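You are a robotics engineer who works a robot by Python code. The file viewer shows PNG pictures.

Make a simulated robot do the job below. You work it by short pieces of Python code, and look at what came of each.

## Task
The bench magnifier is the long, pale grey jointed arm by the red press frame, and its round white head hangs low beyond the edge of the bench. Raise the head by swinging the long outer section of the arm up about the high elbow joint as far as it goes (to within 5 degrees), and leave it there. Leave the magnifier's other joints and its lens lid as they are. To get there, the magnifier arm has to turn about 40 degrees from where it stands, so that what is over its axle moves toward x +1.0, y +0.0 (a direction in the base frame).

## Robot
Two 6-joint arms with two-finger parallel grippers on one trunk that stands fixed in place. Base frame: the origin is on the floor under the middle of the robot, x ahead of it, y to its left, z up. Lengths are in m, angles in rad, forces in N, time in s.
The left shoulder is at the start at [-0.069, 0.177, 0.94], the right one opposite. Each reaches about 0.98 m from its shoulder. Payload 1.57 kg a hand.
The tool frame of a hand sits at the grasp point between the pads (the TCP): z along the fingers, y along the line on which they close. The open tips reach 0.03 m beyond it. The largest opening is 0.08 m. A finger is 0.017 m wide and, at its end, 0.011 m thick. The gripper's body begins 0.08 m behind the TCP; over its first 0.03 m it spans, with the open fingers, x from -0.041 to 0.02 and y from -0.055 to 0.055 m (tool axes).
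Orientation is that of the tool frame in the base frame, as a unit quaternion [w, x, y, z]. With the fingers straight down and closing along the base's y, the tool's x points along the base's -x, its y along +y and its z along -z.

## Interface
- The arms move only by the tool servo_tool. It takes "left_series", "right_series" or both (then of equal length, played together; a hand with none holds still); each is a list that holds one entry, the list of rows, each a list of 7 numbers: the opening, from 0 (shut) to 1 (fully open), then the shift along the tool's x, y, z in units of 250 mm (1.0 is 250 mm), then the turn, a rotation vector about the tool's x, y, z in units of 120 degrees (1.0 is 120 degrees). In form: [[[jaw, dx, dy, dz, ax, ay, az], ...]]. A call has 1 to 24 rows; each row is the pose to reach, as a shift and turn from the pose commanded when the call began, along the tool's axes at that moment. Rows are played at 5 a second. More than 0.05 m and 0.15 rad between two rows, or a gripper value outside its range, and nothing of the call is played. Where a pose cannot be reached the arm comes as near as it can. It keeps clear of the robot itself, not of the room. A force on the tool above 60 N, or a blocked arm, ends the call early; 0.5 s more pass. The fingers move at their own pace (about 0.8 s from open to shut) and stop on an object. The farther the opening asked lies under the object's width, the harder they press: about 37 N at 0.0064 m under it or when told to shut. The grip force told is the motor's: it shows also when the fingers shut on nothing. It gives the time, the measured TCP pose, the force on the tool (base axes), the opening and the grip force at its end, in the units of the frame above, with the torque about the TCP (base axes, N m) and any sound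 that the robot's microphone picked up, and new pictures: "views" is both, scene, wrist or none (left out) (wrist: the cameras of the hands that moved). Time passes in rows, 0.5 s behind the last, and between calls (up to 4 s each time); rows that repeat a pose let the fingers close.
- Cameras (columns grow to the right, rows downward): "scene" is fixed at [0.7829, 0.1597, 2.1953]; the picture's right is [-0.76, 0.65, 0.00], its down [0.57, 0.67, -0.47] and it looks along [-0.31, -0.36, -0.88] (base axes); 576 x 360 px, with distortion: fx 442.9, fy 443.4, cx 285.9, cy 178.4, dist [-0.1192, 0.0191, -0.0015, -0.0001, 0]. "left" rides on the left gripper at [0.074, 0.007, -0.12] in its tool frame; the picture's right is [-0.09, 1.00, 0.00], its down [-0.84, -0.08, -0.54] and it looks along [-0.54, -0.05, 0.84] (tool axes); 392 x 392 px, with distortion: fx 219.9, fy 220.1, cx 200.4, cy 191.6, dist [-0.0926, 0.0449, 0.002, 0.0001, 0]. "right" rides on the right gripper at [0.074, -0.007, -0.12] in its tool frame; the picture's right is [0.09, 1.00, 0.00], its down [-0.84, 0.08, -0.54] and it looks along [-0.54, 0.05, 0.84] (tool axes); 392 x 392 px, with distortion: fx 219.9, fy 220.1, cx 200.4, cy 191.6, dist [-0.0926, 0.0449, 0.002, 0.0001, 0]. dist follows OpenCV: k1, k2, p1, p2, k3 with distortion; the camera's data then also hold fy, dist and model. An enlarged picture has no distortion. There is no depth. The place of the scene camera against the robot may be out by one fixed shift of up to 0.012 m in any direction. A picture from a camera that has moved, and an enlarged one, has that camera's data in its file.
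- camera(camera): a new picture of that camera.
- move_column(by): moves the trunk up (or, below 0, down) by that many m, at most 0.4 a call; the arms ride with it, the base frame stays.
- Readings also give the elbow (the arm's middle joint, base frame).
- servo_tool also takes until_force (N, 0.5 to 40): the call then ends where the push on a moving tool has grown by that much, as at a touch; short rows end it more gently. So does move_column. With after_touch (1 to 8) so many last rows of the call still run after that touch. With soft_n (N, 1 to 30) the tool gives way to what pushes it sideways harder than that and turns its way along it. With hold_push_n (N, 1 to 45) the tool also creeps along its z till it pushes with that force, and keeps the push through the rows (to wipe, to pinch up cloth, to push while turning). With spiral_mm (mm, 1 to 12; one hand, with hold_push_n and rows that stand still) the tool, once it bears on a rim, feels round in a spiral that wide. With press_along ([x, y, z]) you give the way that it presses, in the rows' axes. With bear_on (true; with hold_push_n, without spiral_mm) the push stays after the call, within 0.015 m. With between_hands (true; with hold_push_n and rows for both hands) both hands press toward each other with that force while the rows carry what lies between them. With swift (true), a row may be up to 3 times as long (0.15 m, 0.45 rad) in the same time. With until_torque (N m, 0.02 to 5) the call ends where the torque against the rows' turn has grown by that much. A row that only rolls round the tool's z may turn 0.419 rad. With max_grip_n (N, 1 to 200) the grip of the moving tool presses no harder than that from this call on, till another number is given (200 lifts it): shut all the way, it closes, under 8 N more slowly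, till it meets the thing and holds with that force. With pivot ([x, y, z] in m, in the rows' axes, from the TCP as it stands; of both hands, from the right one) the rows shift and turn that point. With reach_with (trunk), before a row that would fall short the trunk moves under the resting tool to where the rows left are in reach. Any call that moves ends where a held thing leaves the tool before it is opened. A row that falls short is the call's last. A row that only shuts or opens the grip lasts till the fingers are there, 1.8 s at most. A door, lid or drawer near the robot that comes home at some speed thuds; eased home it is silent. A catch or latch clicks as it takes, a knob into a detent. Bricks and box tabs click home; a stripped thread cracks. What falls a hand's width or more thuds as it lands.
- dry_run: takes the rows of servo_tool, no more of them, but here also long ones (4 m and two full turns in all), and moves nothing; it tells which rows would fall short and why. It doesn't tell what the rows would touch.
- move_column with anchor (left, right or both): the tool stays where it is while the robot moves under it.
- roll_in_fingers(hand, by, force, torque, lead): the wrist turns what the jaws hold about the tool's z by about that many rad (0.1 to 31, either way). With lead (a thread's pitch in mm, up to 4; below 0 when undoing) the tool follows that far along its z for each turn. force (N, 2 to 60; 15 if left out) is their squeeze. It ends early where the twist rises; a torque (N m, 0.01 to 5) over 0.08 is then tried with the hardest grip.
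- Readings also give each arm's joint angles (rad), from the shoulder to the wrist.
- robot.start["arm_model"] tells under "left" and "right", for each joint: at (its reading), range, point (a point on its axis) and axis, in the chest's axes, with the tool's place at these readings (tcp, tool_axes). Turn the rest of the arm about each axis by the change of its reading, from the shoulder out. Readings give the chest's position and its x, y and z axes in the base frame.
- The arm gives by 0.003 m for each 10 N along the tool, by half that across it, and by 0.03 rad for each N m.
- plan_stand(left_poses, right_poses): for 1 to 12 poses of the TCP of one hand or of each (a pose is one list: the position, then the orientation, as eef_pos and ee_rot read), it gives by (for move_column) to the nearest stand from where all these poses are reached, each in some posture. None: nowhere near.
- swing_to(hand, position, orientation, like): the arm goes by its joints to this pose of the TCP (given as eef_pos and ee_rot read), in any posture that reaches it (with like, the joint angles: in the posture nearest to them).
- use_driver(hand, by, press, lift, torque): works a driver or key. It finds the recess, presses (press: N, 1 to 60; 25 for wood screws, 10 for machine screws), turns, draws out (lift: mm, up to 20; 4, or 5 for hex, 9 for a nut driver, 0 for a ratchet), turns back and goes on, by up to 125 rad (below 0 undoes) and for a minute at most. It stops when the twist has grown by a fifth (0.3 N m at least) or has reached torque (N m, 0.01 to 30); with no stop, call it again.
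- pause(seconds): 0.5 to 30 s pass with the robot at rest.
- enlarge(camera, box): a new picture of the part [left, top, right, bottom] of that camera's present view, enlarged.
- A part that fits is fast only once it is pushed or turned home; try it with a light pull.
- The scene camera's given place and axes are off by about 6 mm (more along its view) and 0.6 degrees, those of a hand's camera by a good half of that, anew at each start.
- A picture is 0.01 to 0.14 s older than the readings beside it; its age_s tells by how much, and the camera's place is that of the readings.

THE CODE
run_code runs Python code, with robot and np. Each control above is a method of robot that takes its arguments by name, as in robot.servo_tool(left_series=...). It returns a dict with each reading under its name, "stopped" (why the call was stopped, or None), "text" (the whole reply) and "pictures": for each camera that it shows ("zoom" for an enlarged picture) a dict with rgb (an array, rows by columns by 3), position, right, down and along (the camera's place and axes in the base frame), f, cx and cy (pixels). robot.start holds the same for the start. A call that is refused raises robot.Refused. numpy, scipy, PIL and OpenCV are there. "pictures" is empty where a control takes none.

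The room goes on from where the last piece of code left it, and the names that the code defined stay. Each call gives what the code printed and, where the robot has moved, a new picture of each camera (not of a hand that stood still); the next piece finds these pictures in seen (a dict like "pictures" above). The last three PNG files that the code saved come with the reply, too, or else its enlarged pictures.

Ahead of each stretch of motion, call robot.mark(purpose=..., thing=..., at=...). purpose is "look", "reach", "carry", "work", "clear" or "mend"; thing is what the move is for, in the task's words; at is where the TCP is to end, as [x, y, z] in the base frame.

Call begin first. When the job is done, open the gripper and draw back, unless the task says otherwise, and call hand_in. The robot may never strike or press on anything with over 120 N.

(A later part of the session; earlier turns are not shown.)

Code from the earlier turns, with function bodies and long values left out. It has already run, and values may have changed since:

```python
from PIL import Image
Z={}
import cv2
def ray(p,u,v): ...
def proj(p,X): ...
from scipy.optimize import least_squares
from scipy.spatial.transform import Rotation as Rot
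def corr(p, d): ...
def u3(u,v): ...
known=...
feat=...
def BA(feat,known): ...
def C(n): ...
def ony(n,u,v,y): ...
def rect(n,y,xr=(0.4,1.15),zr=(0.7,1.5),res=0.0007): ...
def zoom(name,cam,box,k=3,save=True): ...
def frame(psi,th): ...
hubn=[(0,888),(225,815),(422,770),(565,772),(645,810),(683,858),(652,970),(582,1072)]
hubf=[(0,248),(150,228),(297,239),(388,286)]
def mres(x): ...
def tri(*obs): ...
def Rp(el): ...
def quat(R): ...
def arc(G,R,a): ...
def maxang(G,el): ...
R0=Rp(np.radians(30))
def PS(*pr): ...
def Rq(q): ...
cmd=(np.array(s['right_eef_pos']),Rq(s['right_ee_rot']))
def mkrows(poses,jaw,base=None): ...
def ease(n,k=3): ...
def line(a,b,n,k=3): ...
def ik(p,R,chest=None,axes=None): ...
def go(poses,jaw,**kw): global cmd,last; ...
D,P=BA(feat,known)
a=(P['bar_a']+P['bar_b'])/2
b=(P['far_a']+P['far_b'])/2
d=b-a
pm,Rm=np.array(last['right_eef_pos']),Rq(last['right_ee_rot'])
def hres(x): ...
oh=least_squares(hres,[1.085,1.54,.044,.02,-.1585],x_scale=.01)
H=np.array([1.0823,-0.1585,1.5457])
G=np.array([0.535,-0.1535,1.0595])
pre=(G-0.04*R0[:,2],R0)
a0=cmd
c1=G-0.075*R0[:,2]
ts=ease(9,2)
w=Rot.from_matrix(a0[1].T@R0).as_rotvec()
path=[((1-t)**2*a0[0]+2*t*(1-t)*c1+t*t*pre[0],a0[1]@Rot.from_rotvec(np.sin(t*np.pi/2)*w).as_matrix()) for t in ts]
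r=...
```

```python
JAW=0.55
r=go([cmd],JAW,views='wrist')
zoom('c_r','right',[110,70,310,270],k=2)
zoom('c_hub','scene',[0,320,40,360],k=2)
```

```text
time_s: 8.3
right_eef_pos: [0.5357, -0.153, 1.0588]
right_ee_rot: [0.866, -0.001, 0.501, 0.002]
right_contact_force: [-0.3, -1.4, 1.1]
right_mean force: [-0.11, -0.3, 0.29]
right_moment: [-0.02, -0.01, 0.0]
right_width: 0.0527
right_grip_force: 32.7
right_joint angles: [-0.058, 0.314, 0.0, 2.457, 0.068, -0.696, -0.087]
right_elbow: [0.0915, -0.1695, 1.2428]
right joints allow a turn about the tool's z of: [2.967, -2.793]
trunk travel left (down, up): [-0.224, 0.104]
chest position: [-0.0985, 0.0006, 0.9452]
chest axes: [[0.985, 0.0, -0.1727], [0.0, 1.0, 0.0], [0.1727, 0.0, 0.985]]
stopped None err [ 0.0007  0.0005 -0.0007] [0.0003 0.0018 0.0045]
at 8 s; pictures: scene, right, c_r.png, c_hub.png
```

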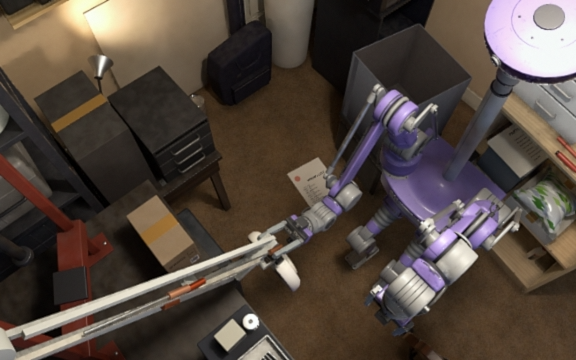

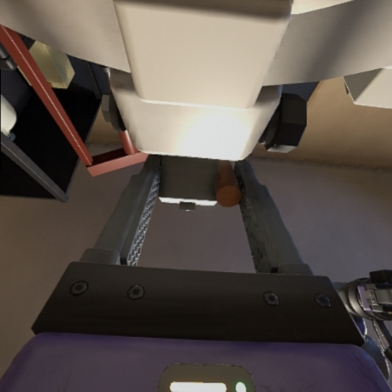

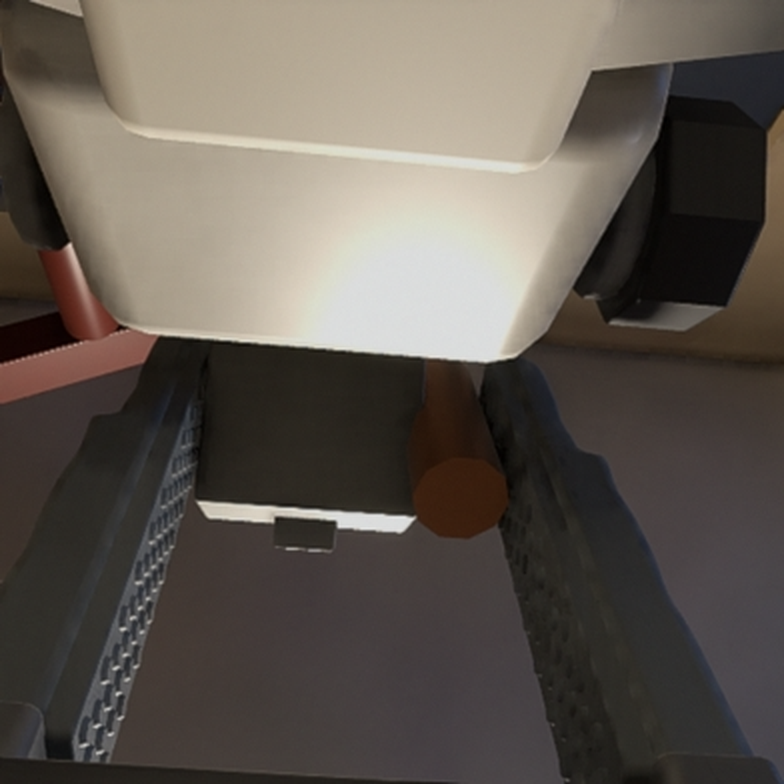

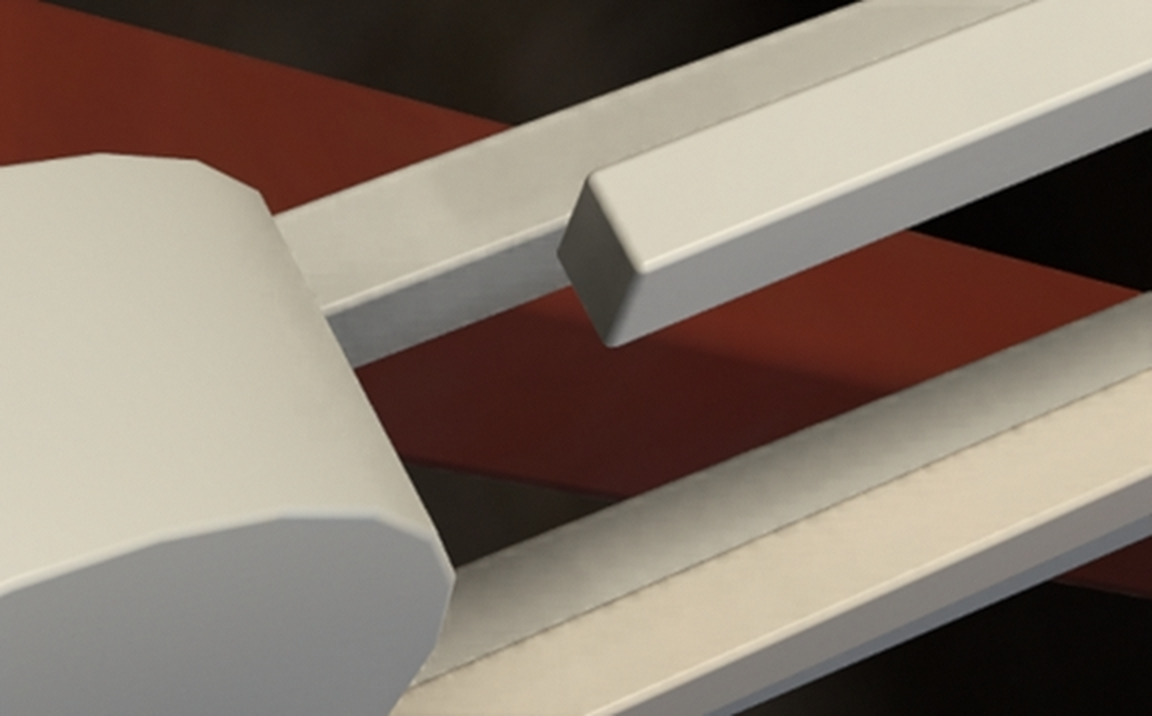

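```python
Gend=arc(G,R0,np.radians(40))[0]
robot.mark(purpose='work',thing='outer section of the magnifier arm',at=[float(v) for v in Gend])
def arcpath(a0,a1,n,k=3): return [arc(G,R0,np.radians(a0+(a1-a0)*t)) for t in ease(n,k)]
Gm=np.array(last['right_eef_pos'])
def report(r):
    p=np.array(r['right_eef_pos']);d=p-H;d[1]=0;d0=Gm-H;d0[1]=0
    ang=np.degrees(np.arctan2(np.cross(d0,d)[1],d0@d));er=d/np.linalg.norm(d);et=np.cross([0,1,0],er)
    F=np.array(r.get('right_mean force',r['right_contact_force']))
    print('angle %.2f  dr %.4f  F_rad %.1f F_tan %.1f F_y %.1f'%(ang,np.linalg.norm(d)-np.linalg.norm(d0),F@er,F@et,F[1]))
    return ang
r=go(arcpath(0,8,12),JAW,views='wrist');report(r)
zoom('a8_r','right',[110,70,310,270],k=2)
zoom('a8_hub','scene',[0,320,40,360],k=3)
```

```text
time_s: 11.1
right_eef_pos: [0.4728, -0.1535, 1.1414]
right_ee_rot: [0.826, 0.002, 0.564, 0.0]
right_contact_force: [1.0, 0.7, -2.3]
right_moment: [0.1, 0.12, -0.73]
right_width: 0.0527
right_grip_force: 32.3
right_joint angles: [-0.077, -0.178, 0.0, 2.103, 0.131, -0.552, -0.152]
right_elbow: [-0.0704, -0.1788, 1.2822]
right joints allow a turn about the tool's z of: [3.142, -2.793]
trunk travel left (down, up): [-0.224, 0.104]
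chest position: [-0.0983, 0.0006, 0.9452]
chest axes: [[0.9849, 0.0, -0.1729], [0.0, 1.0, 0.0], [0.1729, 0.0, 0.9849]]
stopped None err [0.0001 0.     0.001 ] [ 0.0033  0.0114 -0.0022]
angle 8.14  dr -0.0006  F_rad 0.4 F_tan -2.5 F_y 0.7
at 11 s; pictures: scene, right, a8_r.png, a8_hub.png
```

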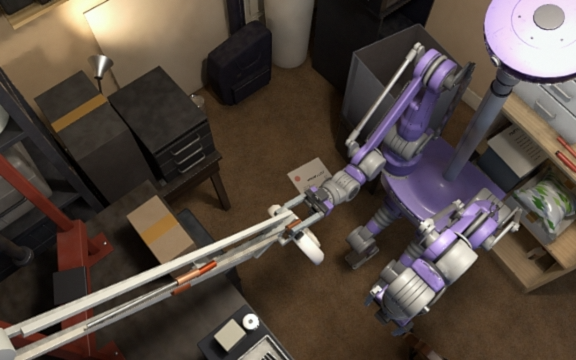

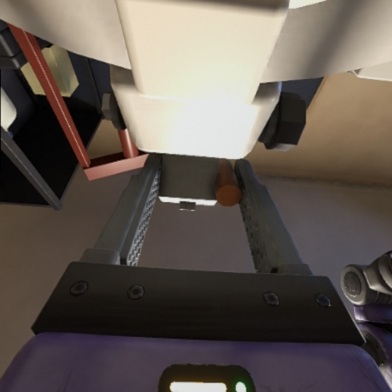

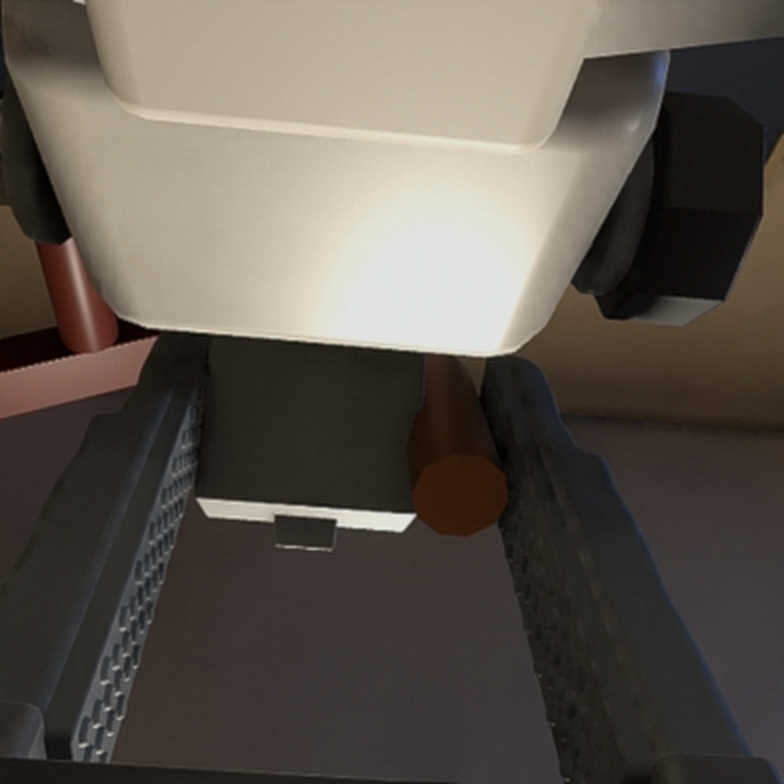

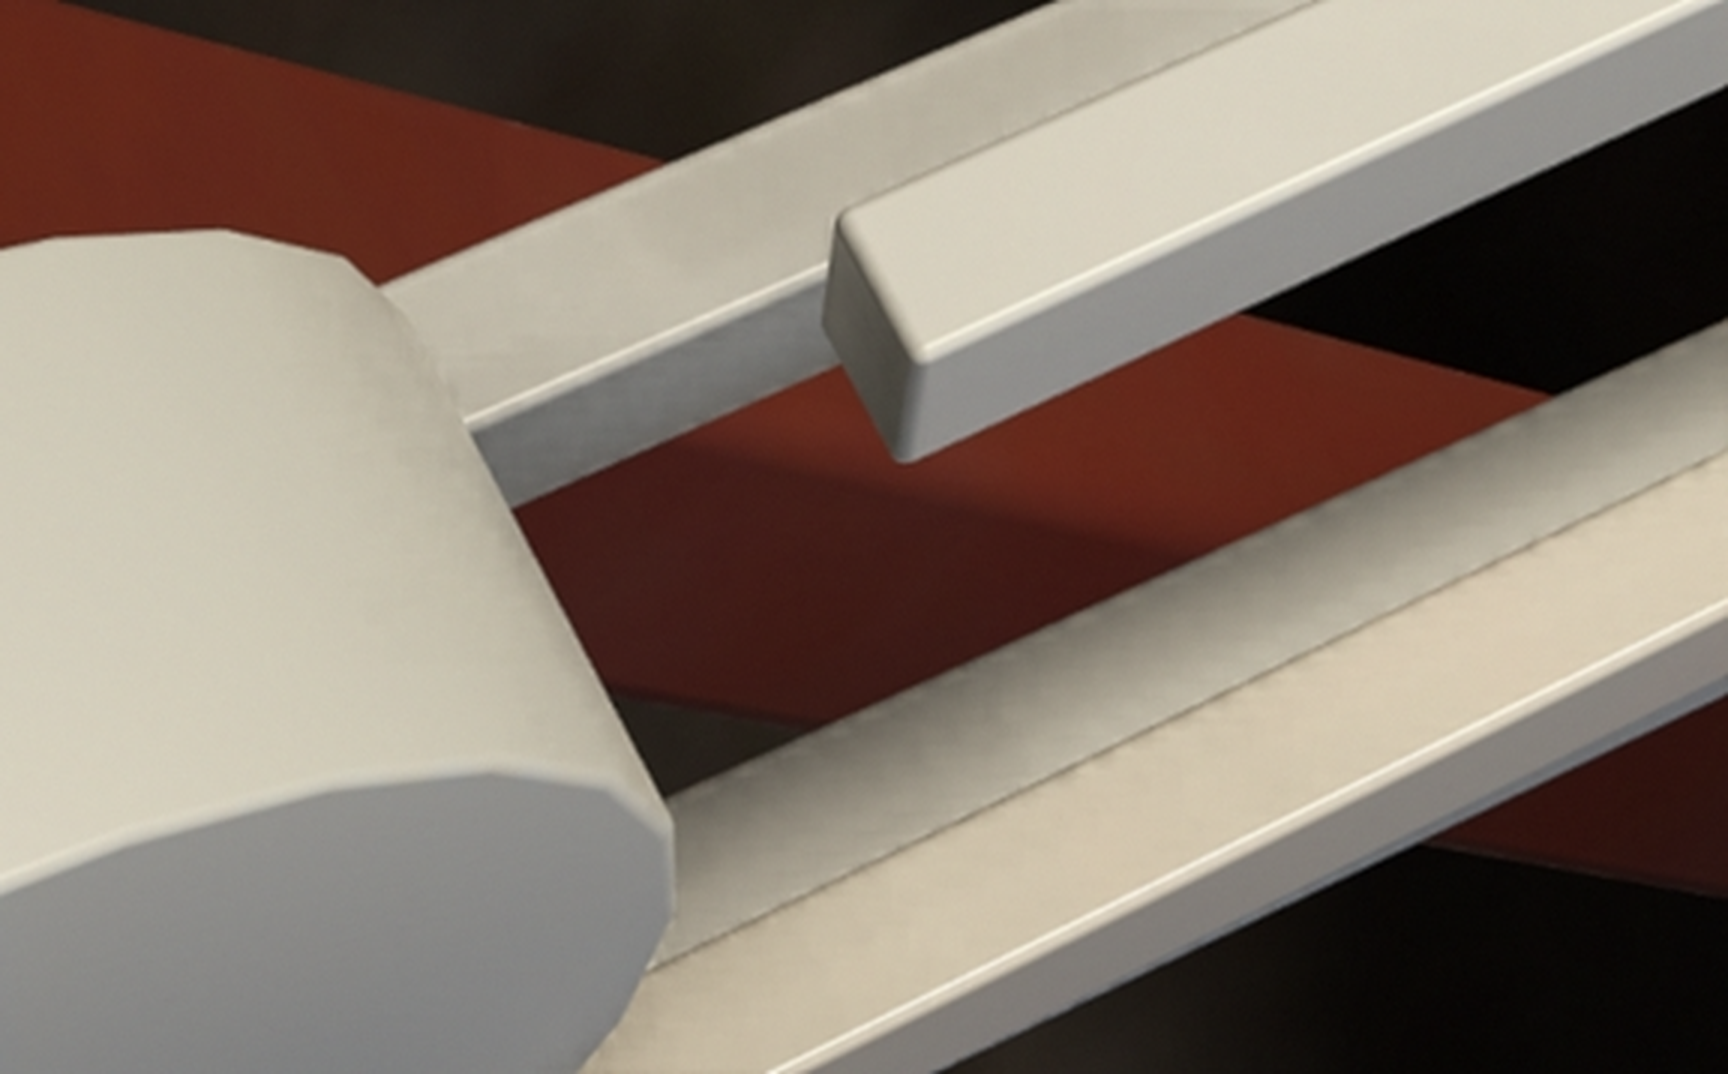

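```python
P['tab']=tri(('z4',215,44),('head_l',*u3(681,167)))[0]
P['box']=tri(('z4',225,41),('head_l',*u3(875,173)))[0]
P['hb']=tri(('z4',220,178),('head_l',*u3(92,657)))[0]
def overlay(n,ang,k=3):
    im=np.array(Image.fromarray(Z[n]['rgb']).resize((Z[n]['rgb'].shape[1]*k,Z[n]['rgb'].shape[0]*k),Image.LANCZOS))
    for key,X in P.items():
        Y=arc(X,R0,np.radians(ang))[0]
        if (Y-C(n)['position'])@C(n)['along']<0.01: continue
        u,v=(proj(C(n),Y)[0]+.5)*k-.5
        if abs(u)<5000 and abs(v)<5000:
            cv2.drawMarker(im,(int(u),int(v)),(0,255,0),cv2.MARKER_CROSS,16,1);cv2.putText(im,key,(int(u)+6,int(v)-6),0,.5,(0,255,0))
    Image.fromarray(im).save(n+'.png')
zoom('a8_l','left',[0,20,150,170],save=False);overlay('a8_l',8.1)
print(robot.dry_run(right_series=[mkrows(arcpath(8,30,20),JAW)])['text'])
```

```text
every row is in reach
at 11 s; pictures: scene, a8_l.png
```

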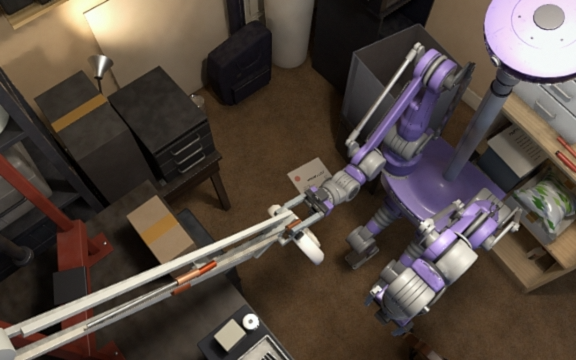

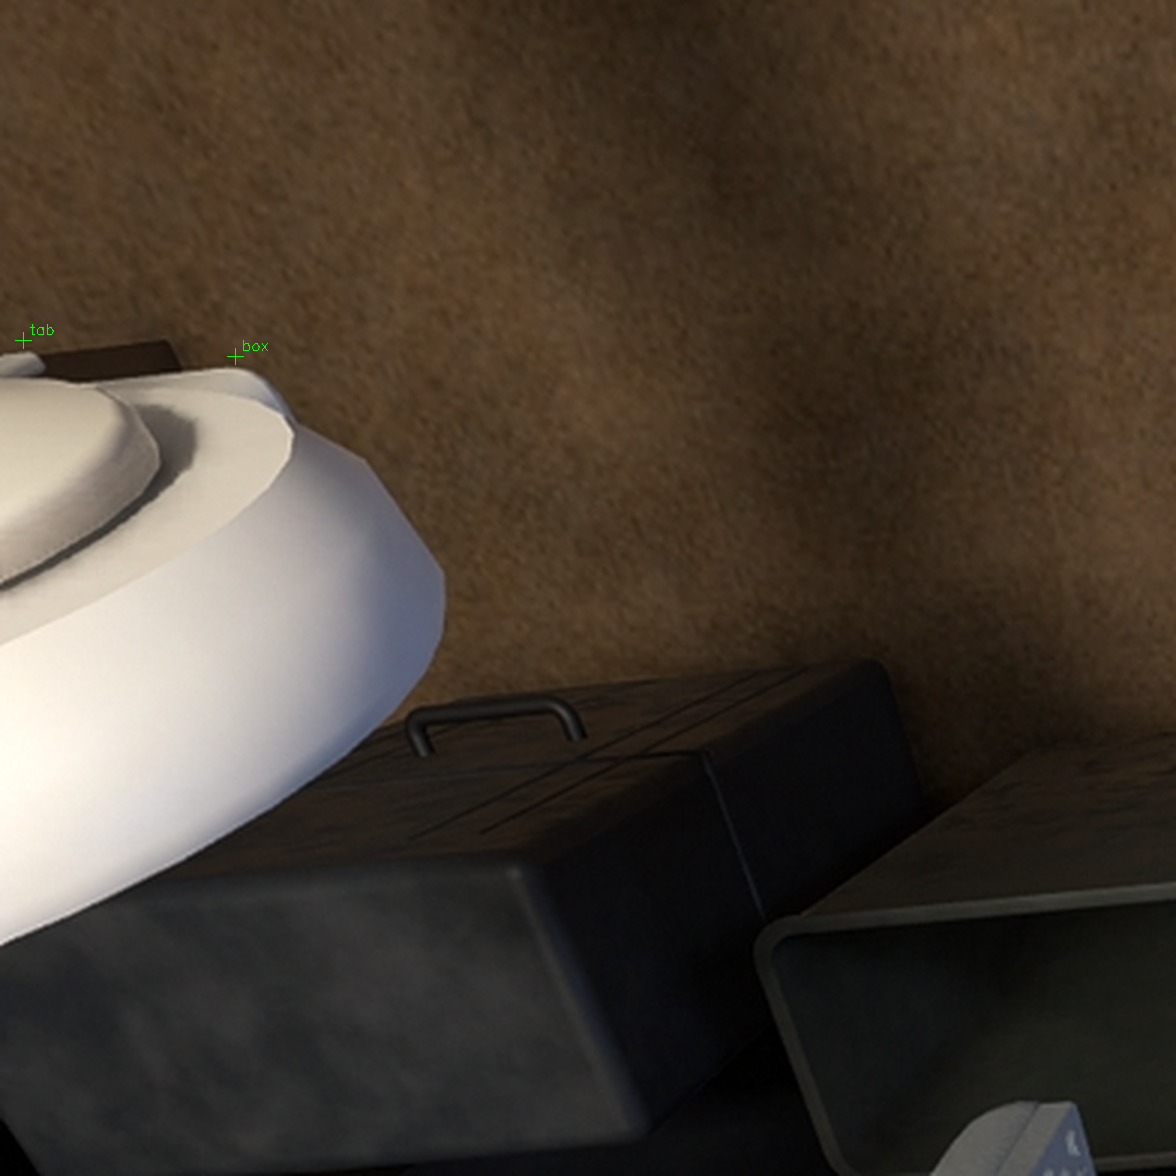

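```python
r=go(arcpath(8,26,20),JAW,views='wrist');ang=report(r)
zoom('a26_r','right',[110,70,310,270],k=2)
zoom('a26_hub','scene',[0,320,40,360],save=False);overlay('a26_hub',ang)
```

```text
time_s: 15.6
right_eef_pos: [0.3809, -0.1545, 1.3482]
right_ee_rot: [0.732, 0.001, 0.681, 0.001]
right_contact_force: [0.5, -0.8, -4.1]
right_moment: [0.21, 0.52, -0.03]
right_width: 0.0527
right_grip_force: 32.3
right_joint angles: [-0.134, -0.677, 0.0, 1.044, 0.494, -0.279, -0.508]
right_elbow: [-0.2328, -0.205, 1.2402]
right joints allow a turn about the tool's z of: [3.491, -2.443]
trunk travel left (down, up): [-0.224, 0.104]
chest position: [-0.0982, 0.0004, 0.9452]
chest axes: [[0.9849, 0.0, -0.1731], [0.0, 1.0, 0.0002], [0.1731, -0.0002, 0.9849]]
stopped None err [ 0.0036 -0.001  -0.0004] [ 0.0028 -0.0023  0.0001]
angle 25.97  dr -0.0033  F_rad 0.6 F_tan -4.1 F_y -0.8
at 16 s; pictures: scene, right, a26_r.png, a26_hub.png
```

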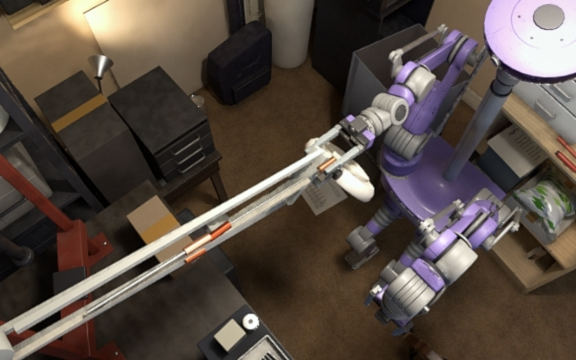

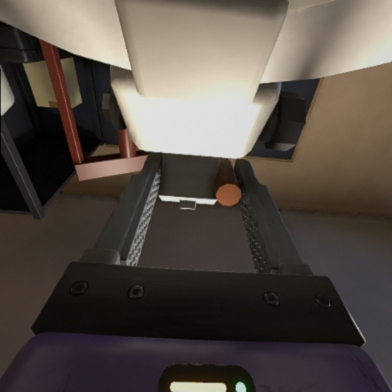

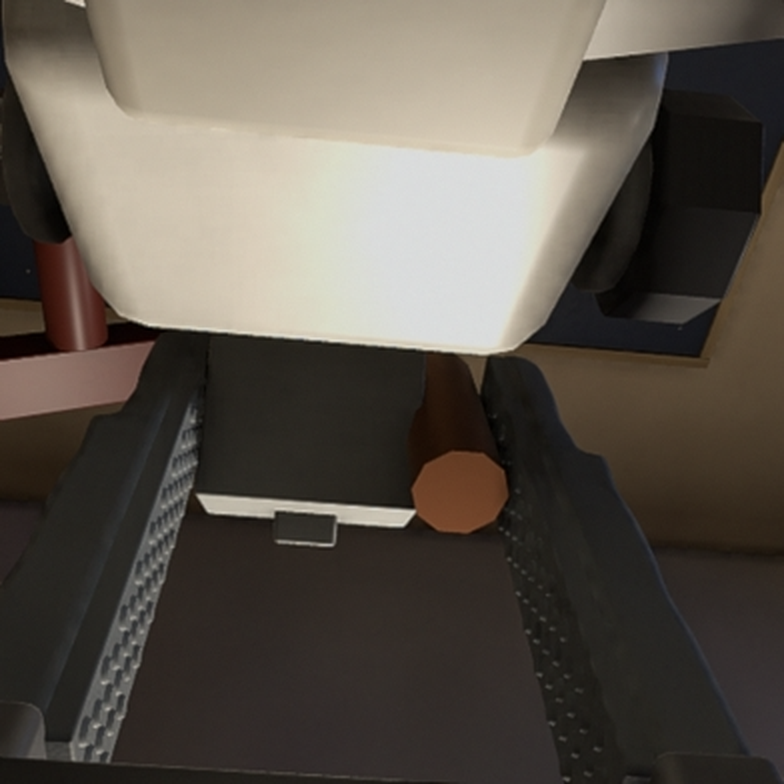

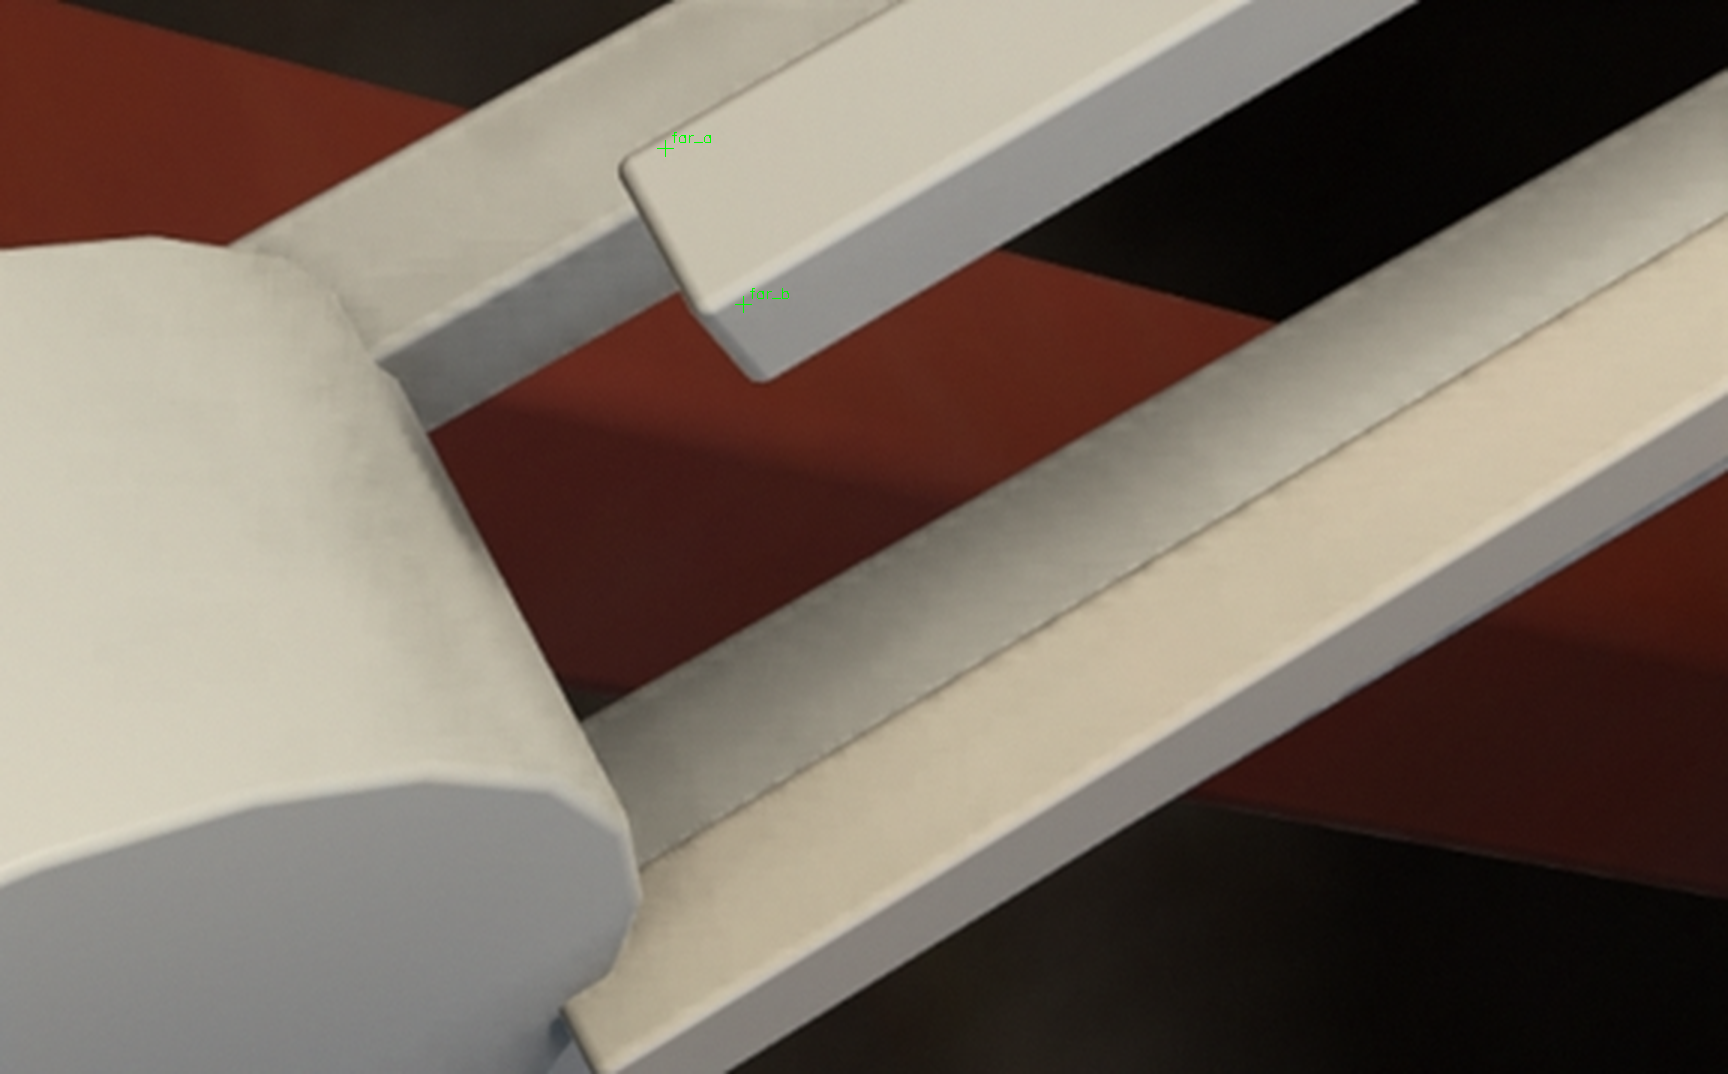

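```python
r=robot.move_column(by=0.104,anchor='right');last=r
print(r['text']);ang=report(r)
cmd=(np.array(r['right_eef_pos']),Rq(r['right_ee_rot']))
print(robot.dry_run(right_series=[mkrows([arc(G,R0,np.radians(a)) for a in range(27,51)],JAW)])['text'])
zoom('b26_hub','scene',[0,320,40,360],save=False);overlay('b26_hub',ang,2)
```

```text
time_s: 18.1
left_eef_pos: [0.4847, 0.176, 1.2099]
left_ee_rot: [0.004, 0.0, 1.0, 0.0]
left_contact_force: [-0.2, -0.4, 0.4]
left_moment: [-0.01, 0.02, 0.0]
left_width: 0.0803
left_grip_force: 0.1
left_joint angles: [0.0, 0.581, 0.0, 0.583, 0.0, 1.401, 0.0]
left_elbow: [0.1699, 0.1775, 1.2141]
right_eef_pos: [0.379, -0.1544, 1.3445]
right_ee_rot: [0.736, 0.001, 0.677, -0.001]
right_contact_force: [-0.9, 0.7, 0.5]
right_moment: [0.28, 0.45, -0.08]
right_width: 0.0527
right_grip_force: 32.9
right_joint angles: [-0.136, -0.705, 0.0, 1.124, 0.494, -0.283, -0.511]
right_elbow: [-0.239, -0.2064, 1.2552]
right hand out of reach, approached as far as the arm can: row 1
trunk travel left (down, up): [-0.246, 0.082]
chest position: [-0.093, 0.0009, 0.9654]
chest axes: [[0.9867, 0.0, -0.1626], [0.0, 1.0, 0.0001], [0.1626, -0.0001, 0.9867]]
angle 25.73  dr -0.0005  F_rad 0.7 F_tan 0.7 F_y 0.7
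right hand would fall short: row 13, 14, 15, 16, 17, 18, 19, 20, 21, 22, 23, 24 (row 13: joint 3 at its end (1 is at the shoulder); short by 0.015 m and 0.017 rad; no clear posture reaches the last pose from here; with reach_with the robot looks for a place from which the rows are in reach)
at 18 s; pictures: scene, left, b26_hub.png
```

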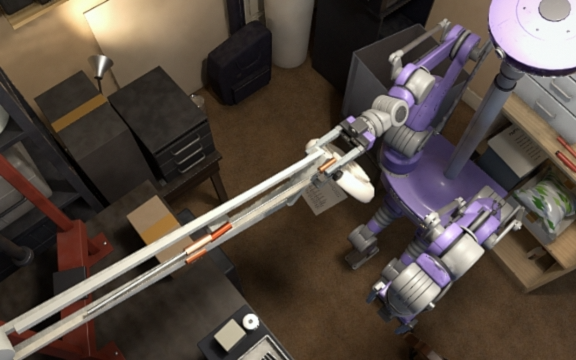

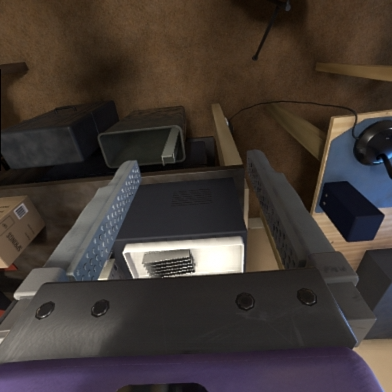

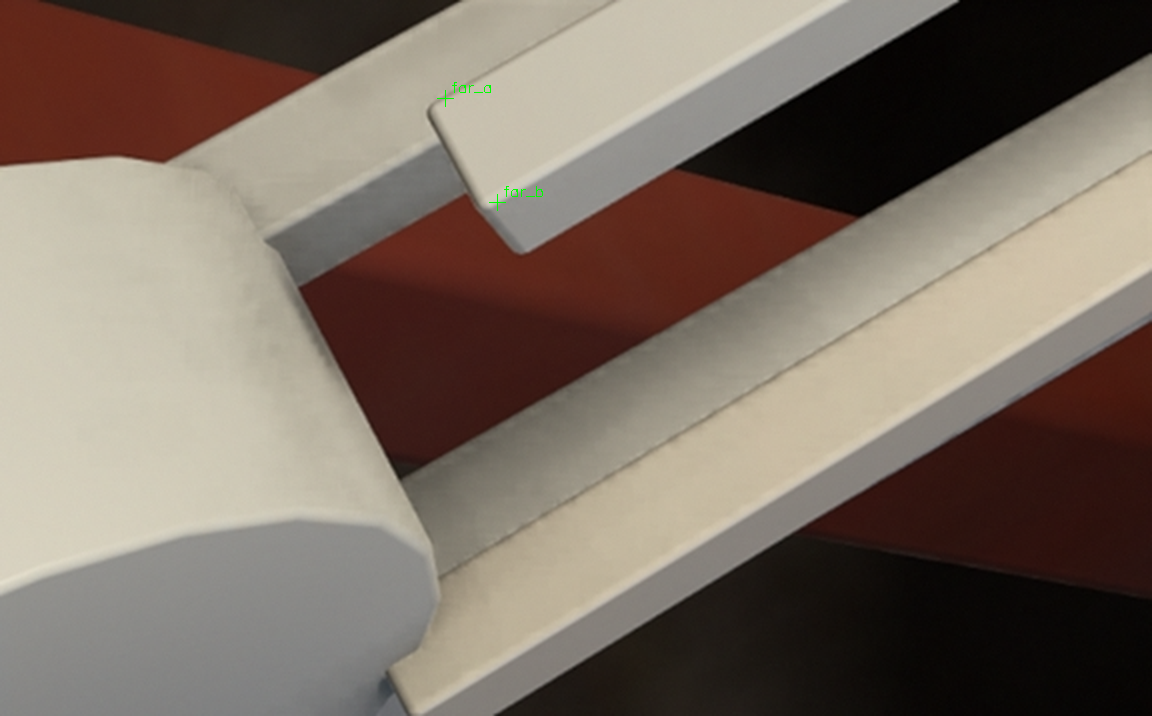

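```python
def chest(h):
    k=h/0.022;t=0.174-0.0106*k
    return np.array([-0.0982+0.0052*k,0.0006,0.9452+0.0202*k]),np.array([[np.cos(t),0,-np.sin(t)],[0,1,0],[np.sin(t),0,np.cos(t)]])
for h in (0,0.022,0.06,0.08,0.104):
    for a in (26,33,35,37,40,43,45):
        print(h,a,ik(*arc(G,R0,np.radians(a)),*chest(h)))
```

```text
0 26 [ 0.1442 -0.6832  1.04    1.7232  0.5239 -0.2825  0.4303]
0 33 [ 0.1909 -0.5599  0.6868  1.2467  0.9984 -0.2259  0.5361]
0 35 [ 0.2055 -0.4934  0.577   1.0704  1.168  -0.2228  0.5679]
0 37 [ 0.2202 -0.4065  0.4532  0.8597  1.3376 -0.2261  0.6001]
0 40 [ 0.241  -0.185   0.1823  0.3673  1.573  -0.241   0.6489]
0 43 [ 0.2583 -0.0171 -0.0171  0.      1.7751 -0.2636  0.6982]
0 45 [ 0.2668 -0.02   -0.02    0.      1.893  -0.2805  0.7313]
0.022 26 [ 0.1418 -0.7087  1.1017  1.8104  0.5367 -0.2723  0.4081]
0.022 33 [ 0.1849 -0.6031  0.7547  1.3579  1.0257 -0.2154  0.5139]
0.022 35 [ 0.1981 -0.5444  0.6514  1.1959  1.201  -0.212   0.5457]
0.022 37 [ 0.211  -0.4696  0.5395  1.0091  1.3763 -0.2149  0.5779]
0.022 40 [ 0.2289 -0.307   0.3307  0.6377  1.6198 -0.2291  0.6268]
0.022 43 [ 0.2432 -0.0097 -0.0097  0.      1.829  -0.2511  0.6761]
0.022 45 [ 0.2497 -0.0126 -0.0126  0.      1.9508 -0.268   0.7092]
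0.06 26 [ 0.1387 -0.7477  1.2068  1.9544  0.5648 -0.2552  0.3698]
0.06 33 [ 0.177  -0.6699  0.864   1.5339  1.0848 -0.1996  0.4756]
0.06 35 [ 0.1881 -0.6211  0.7679  1.3891  1.2705 -0.1967  0.5074]
0.06 37 [ 0.1987 -0.5599  0.6682  1.2281  1.4552 -0.2     0.5396]
0.06 40 [ 0.2127 -0.4384  0.5014  0.9398  1.7094 -0.2147  0.5886]
0.06 43 [ 0.223  -0.246   0.2727  0.5187  1.9258 -0.2373  0.638 ]
0.06 45 [ 0.2272 -0.0001 -0.0001  0.      2.0508 -0.2549  0.671 ]
0.08 26 [ 0.1377 -0.7656  1.2619  2.0275  0.5827 -0.2466  0.3497]
0.08 33 [ 0.1738 -0.7019  0.9184  1.6203  1.1219 -0.1924  0.4554]
0.08 35 [ 0.184  -0.6573  0.8248  1.4821  1.3131 -0.1901  0.4872]
0.08 37 [ 0.1936 -0.6013  0.7292  1.3305  1.5019 -0.1941  0.5195]
0.08 40 [ 0.206  -0.4922  0.5746  1.0668  1.7596 -0.2096  0.5685]
0.08 43 [ 0.2148 -0.3354  0.3836  0.719   1.9771 -0.2331  0.6179]
0.08 45 [ 0.2179 -0.1531  0.179   0.3321  2.1019 -0.2514  0.6509]
0.104 26 [ 0.1368 -0.7847  1.3282  2.1129  0.6074 -0.2366  0.3255]
0.104 33 [ 0.1707 -0.7381  0.9815  1.7195  1.1717 -0.185   0.4312]
0.104 35 [ 0.1801 -0.6979  0.89    1.5879  1.369  -0.1837  0.4631]
0.104 37 [ 0.1887 -0.6471  0.7982  1.4452  1.5616 -0.1887  0.4954]
0.104 40 [ 0.1994 -0.5491  0.6539  1.203   1.8213 -0.2057  0.5444]
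0.104 43 [ 0.2065 -0.4164  0.488   0.9044  2.0377 -0.2305  0.5938]
0.104 45 [ 0.2088 -0.2917  0.3454  0.6371  2.1609 -0.2496  0.6268]
at 18 s; pictures: none, as the robot has not moved
```

```python
r=go(arcpath(ang,35.5,16),JAW,views='wrist');ang=report(r)
zoom('a35_r','right',[110,70,310,270],k=2)
zoom('a35_hub','scene',[0,320,40,360],save=False);overlay('a35_hub',ang,2)
```

```text
time_s: 22.4
right_eef_pos: [0.3573, -0.1533, 1.4684]
right_ee_rot: [0.674, 0.001, 0.738, -0.002]
right_contact_force: [4.8, -0.3, -4.2]
right_moment: [-0.01, 0.47, -0.45]
right_width: 0.0527
right_grip_force: 31.9
right_joint angles: [-0.222, -0.525, 0.0, 0.63, 1.251, -0.237, -1.26]
right_elbow: [-0.1826, -0.2151, 1.2832]
right joints allow a turn about the tool's z of: [4.363, -1.745]
trunk travel left (down, up): [-0.246, 0.082]
chest position: [-0.093, -0.001, 0.9657]
chest axes: [[0.9865, 0.0, -0.1635], [0.0, 1.0, 0.0003], [0.1635, -0.0003, 0.9865]]
stopped None err [0.0029 0.0002 0.0007] [-0.0016 -0.0054 -0.0042]
angle 35.61  dr -0.0029  F_rad -4.3 F_tan -4.7 F_y -0.3
at 22 s; pictures: scene, right, a35_r.png, a35_hub.png
```

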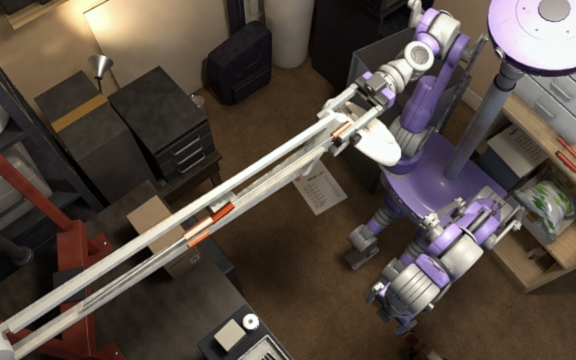

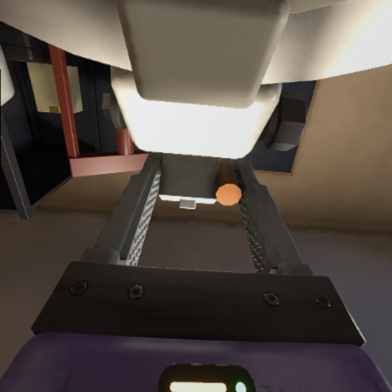

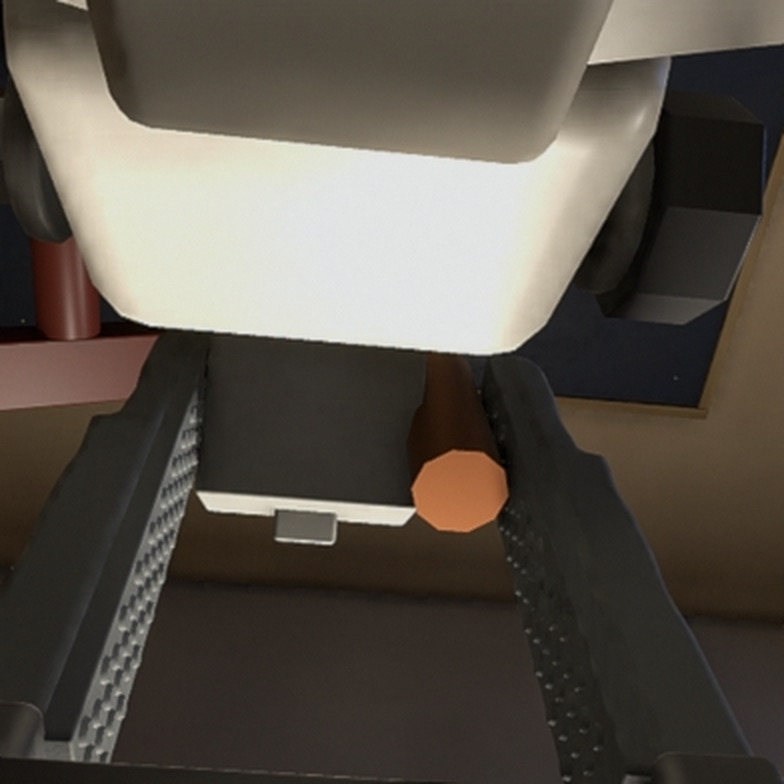

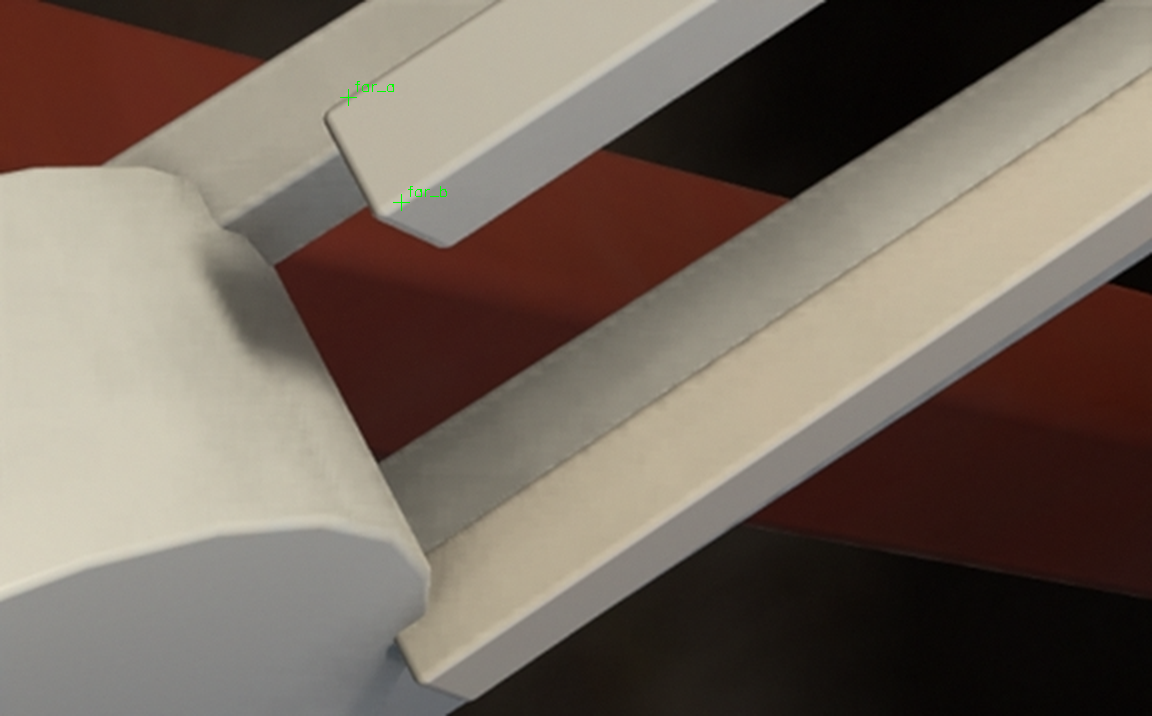

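```python
r=robot.move_column(by=0.082,anchor='right');last=r
print(r['text']);ang=report(r)
cmd=(np.array(r['right_eef_pos']),Rq(r['right_ee_rot']))
print(robot.dry_run(right_series=[mkrows([arc(G,R0,np.radians(a)) for a in np.arange(36,48,.5)],JAW)])['text'])
zoom('b35_hub','scene',[0,320,40,360],save=False);overlay('b35_hub',ang,2)
```

```text
time_s: 24.8
left_eef_pos: [0.4842, 0.1764, 1.2901]
left_ee_rot: [0.005, 0.0, 1.0, 0.0]
left_contact_force: [0.6, -1.0, -0.7]
left_moment: [0.0, 0.0, 0.04]
left_width: 0.0803
left_grip_force: 0.0
left_joint angles: [0.0, 0.286, 0.0, 1.021, 0.0, 1.492, 0.0]
left_elbow: [0.1009, 0.1757, 1.3723]
right_eef_pos: [0.3551, -0.1507, 1.469]
right_ee_rot: [0.674, 0.001, 0.739, -0.002]
right_contact_force: [1.6, -1.3, -5.4]
right_moment: [-0.02, 0.27, -0.35]
right_width: 0.0527
right_grip_force: 33.1
right_joint angles: [-0.216, -0.721, 0.0, 0.923, 1.674, -0.222, -1.672]
right_elbow: [-0.2201, -0.2236, 1.3178]
trunk travel left (down, up): [-0.328, 0.0]
chest position: [-0.0479, -0.0007, 1.0497]
chest axes: [[0.9977, 0.0, -0.0677], [0.0, 1.0, 0.0001], [0.0677, -0.0001, 0.9977]]
angle 35.67  dr -0.0008  F_rad -1.0 F_tan -5.5 F_y -1.3
right hand would fall short: row 19, 20, 21, 22, 23, 24 (row 19: joint 3 at its end (1 is at the shoulder); short by 0.009 m and 0.017 rad; no clear posture reaches the last pose from here; it does with the tool turned by [0.0, -0.262, 0.0] rad about the base axes; with reach_with the robot looks for a place from which the rows are in reach)
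at 25 s; pictures: scene, left, b35_hub.png
```

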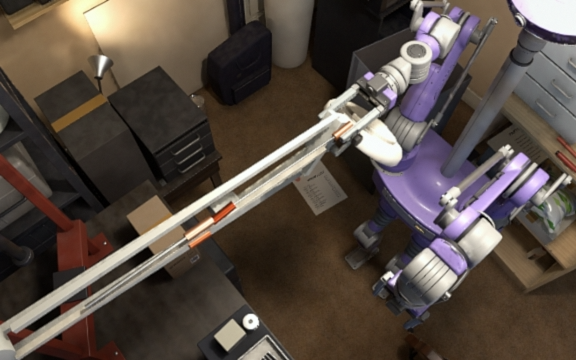

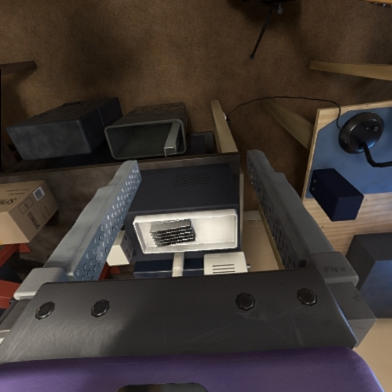

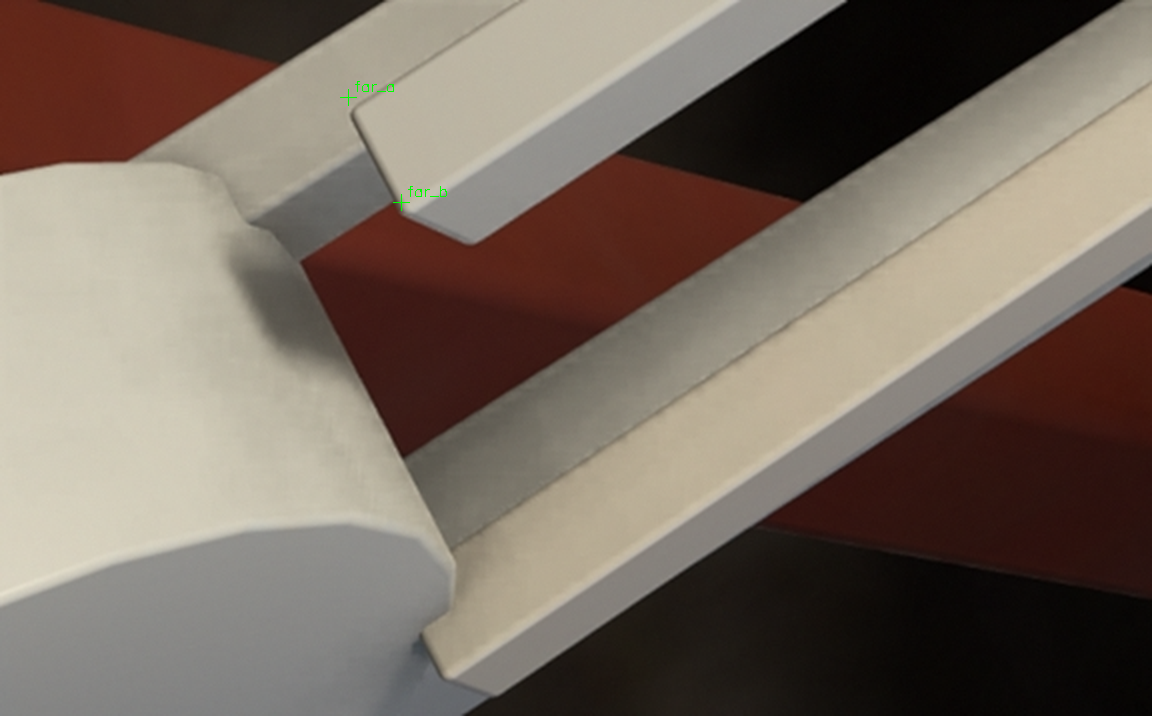

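```python
r=go(arcpath(ang,44,24,1),JAW,until_force=6,views='wrist');ang=report(r)
zoom('a40_r','right',[110,70,310,270],k=2)
zoom('a40_hub','scene',[0,320,40,360],save=False);overlay('a40_hub',ang,2)
```

```text
time_s: 28.5
right_eef_pos: [0.3517, -0.1573, 1.5303]
right_ee_rot: [0.642, -0.001, 0.767, -0.001]
right_contact_force: [3.3, 0.3, -4.5]
right_moment: [0.02, -0.22, -0.47]
right_width: 0.0527
right_grip_force: 33.1
right_joint angles: [-0.166, -0.572, 0.0, 0.702, 2.169, -0.197, -2.164]
right_elbow: [-0.1818, -0.2065, 1.3447]
right joints allow a turn about the tool's z of: [5.236, -0.873]
trunk travel left (down, up): [-0.328, 0.0]
chest position: [-0.0473, 0.0016, 1.0502]
chest axes: [[0.9977, 0.0, -0.0681], [0.0, 1.0, 0.0001], [0.0681, -0.0001, 0.9977]]
heard: thud
stopped in row 16 (right hand): the force on the tool changed by as much as was asked; the commanded pose now lies on the row's line, as far along as the tool got
stopped stopped in row 16 (right hand): the force on the tool changed by as much as was asked; the commanded pose now lies on the row's line, as far along as the tool got err [ 0.0008 -0.0038 -0.0458] [-0.0028 -0.0674  0.0003]
angle 40.49  dr -0.0013  F_rad -3.2 F_tan -4.6 F_y 0.3
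at 29 s; pictures: scene, right, a40_r.png, a40_hub.png
```

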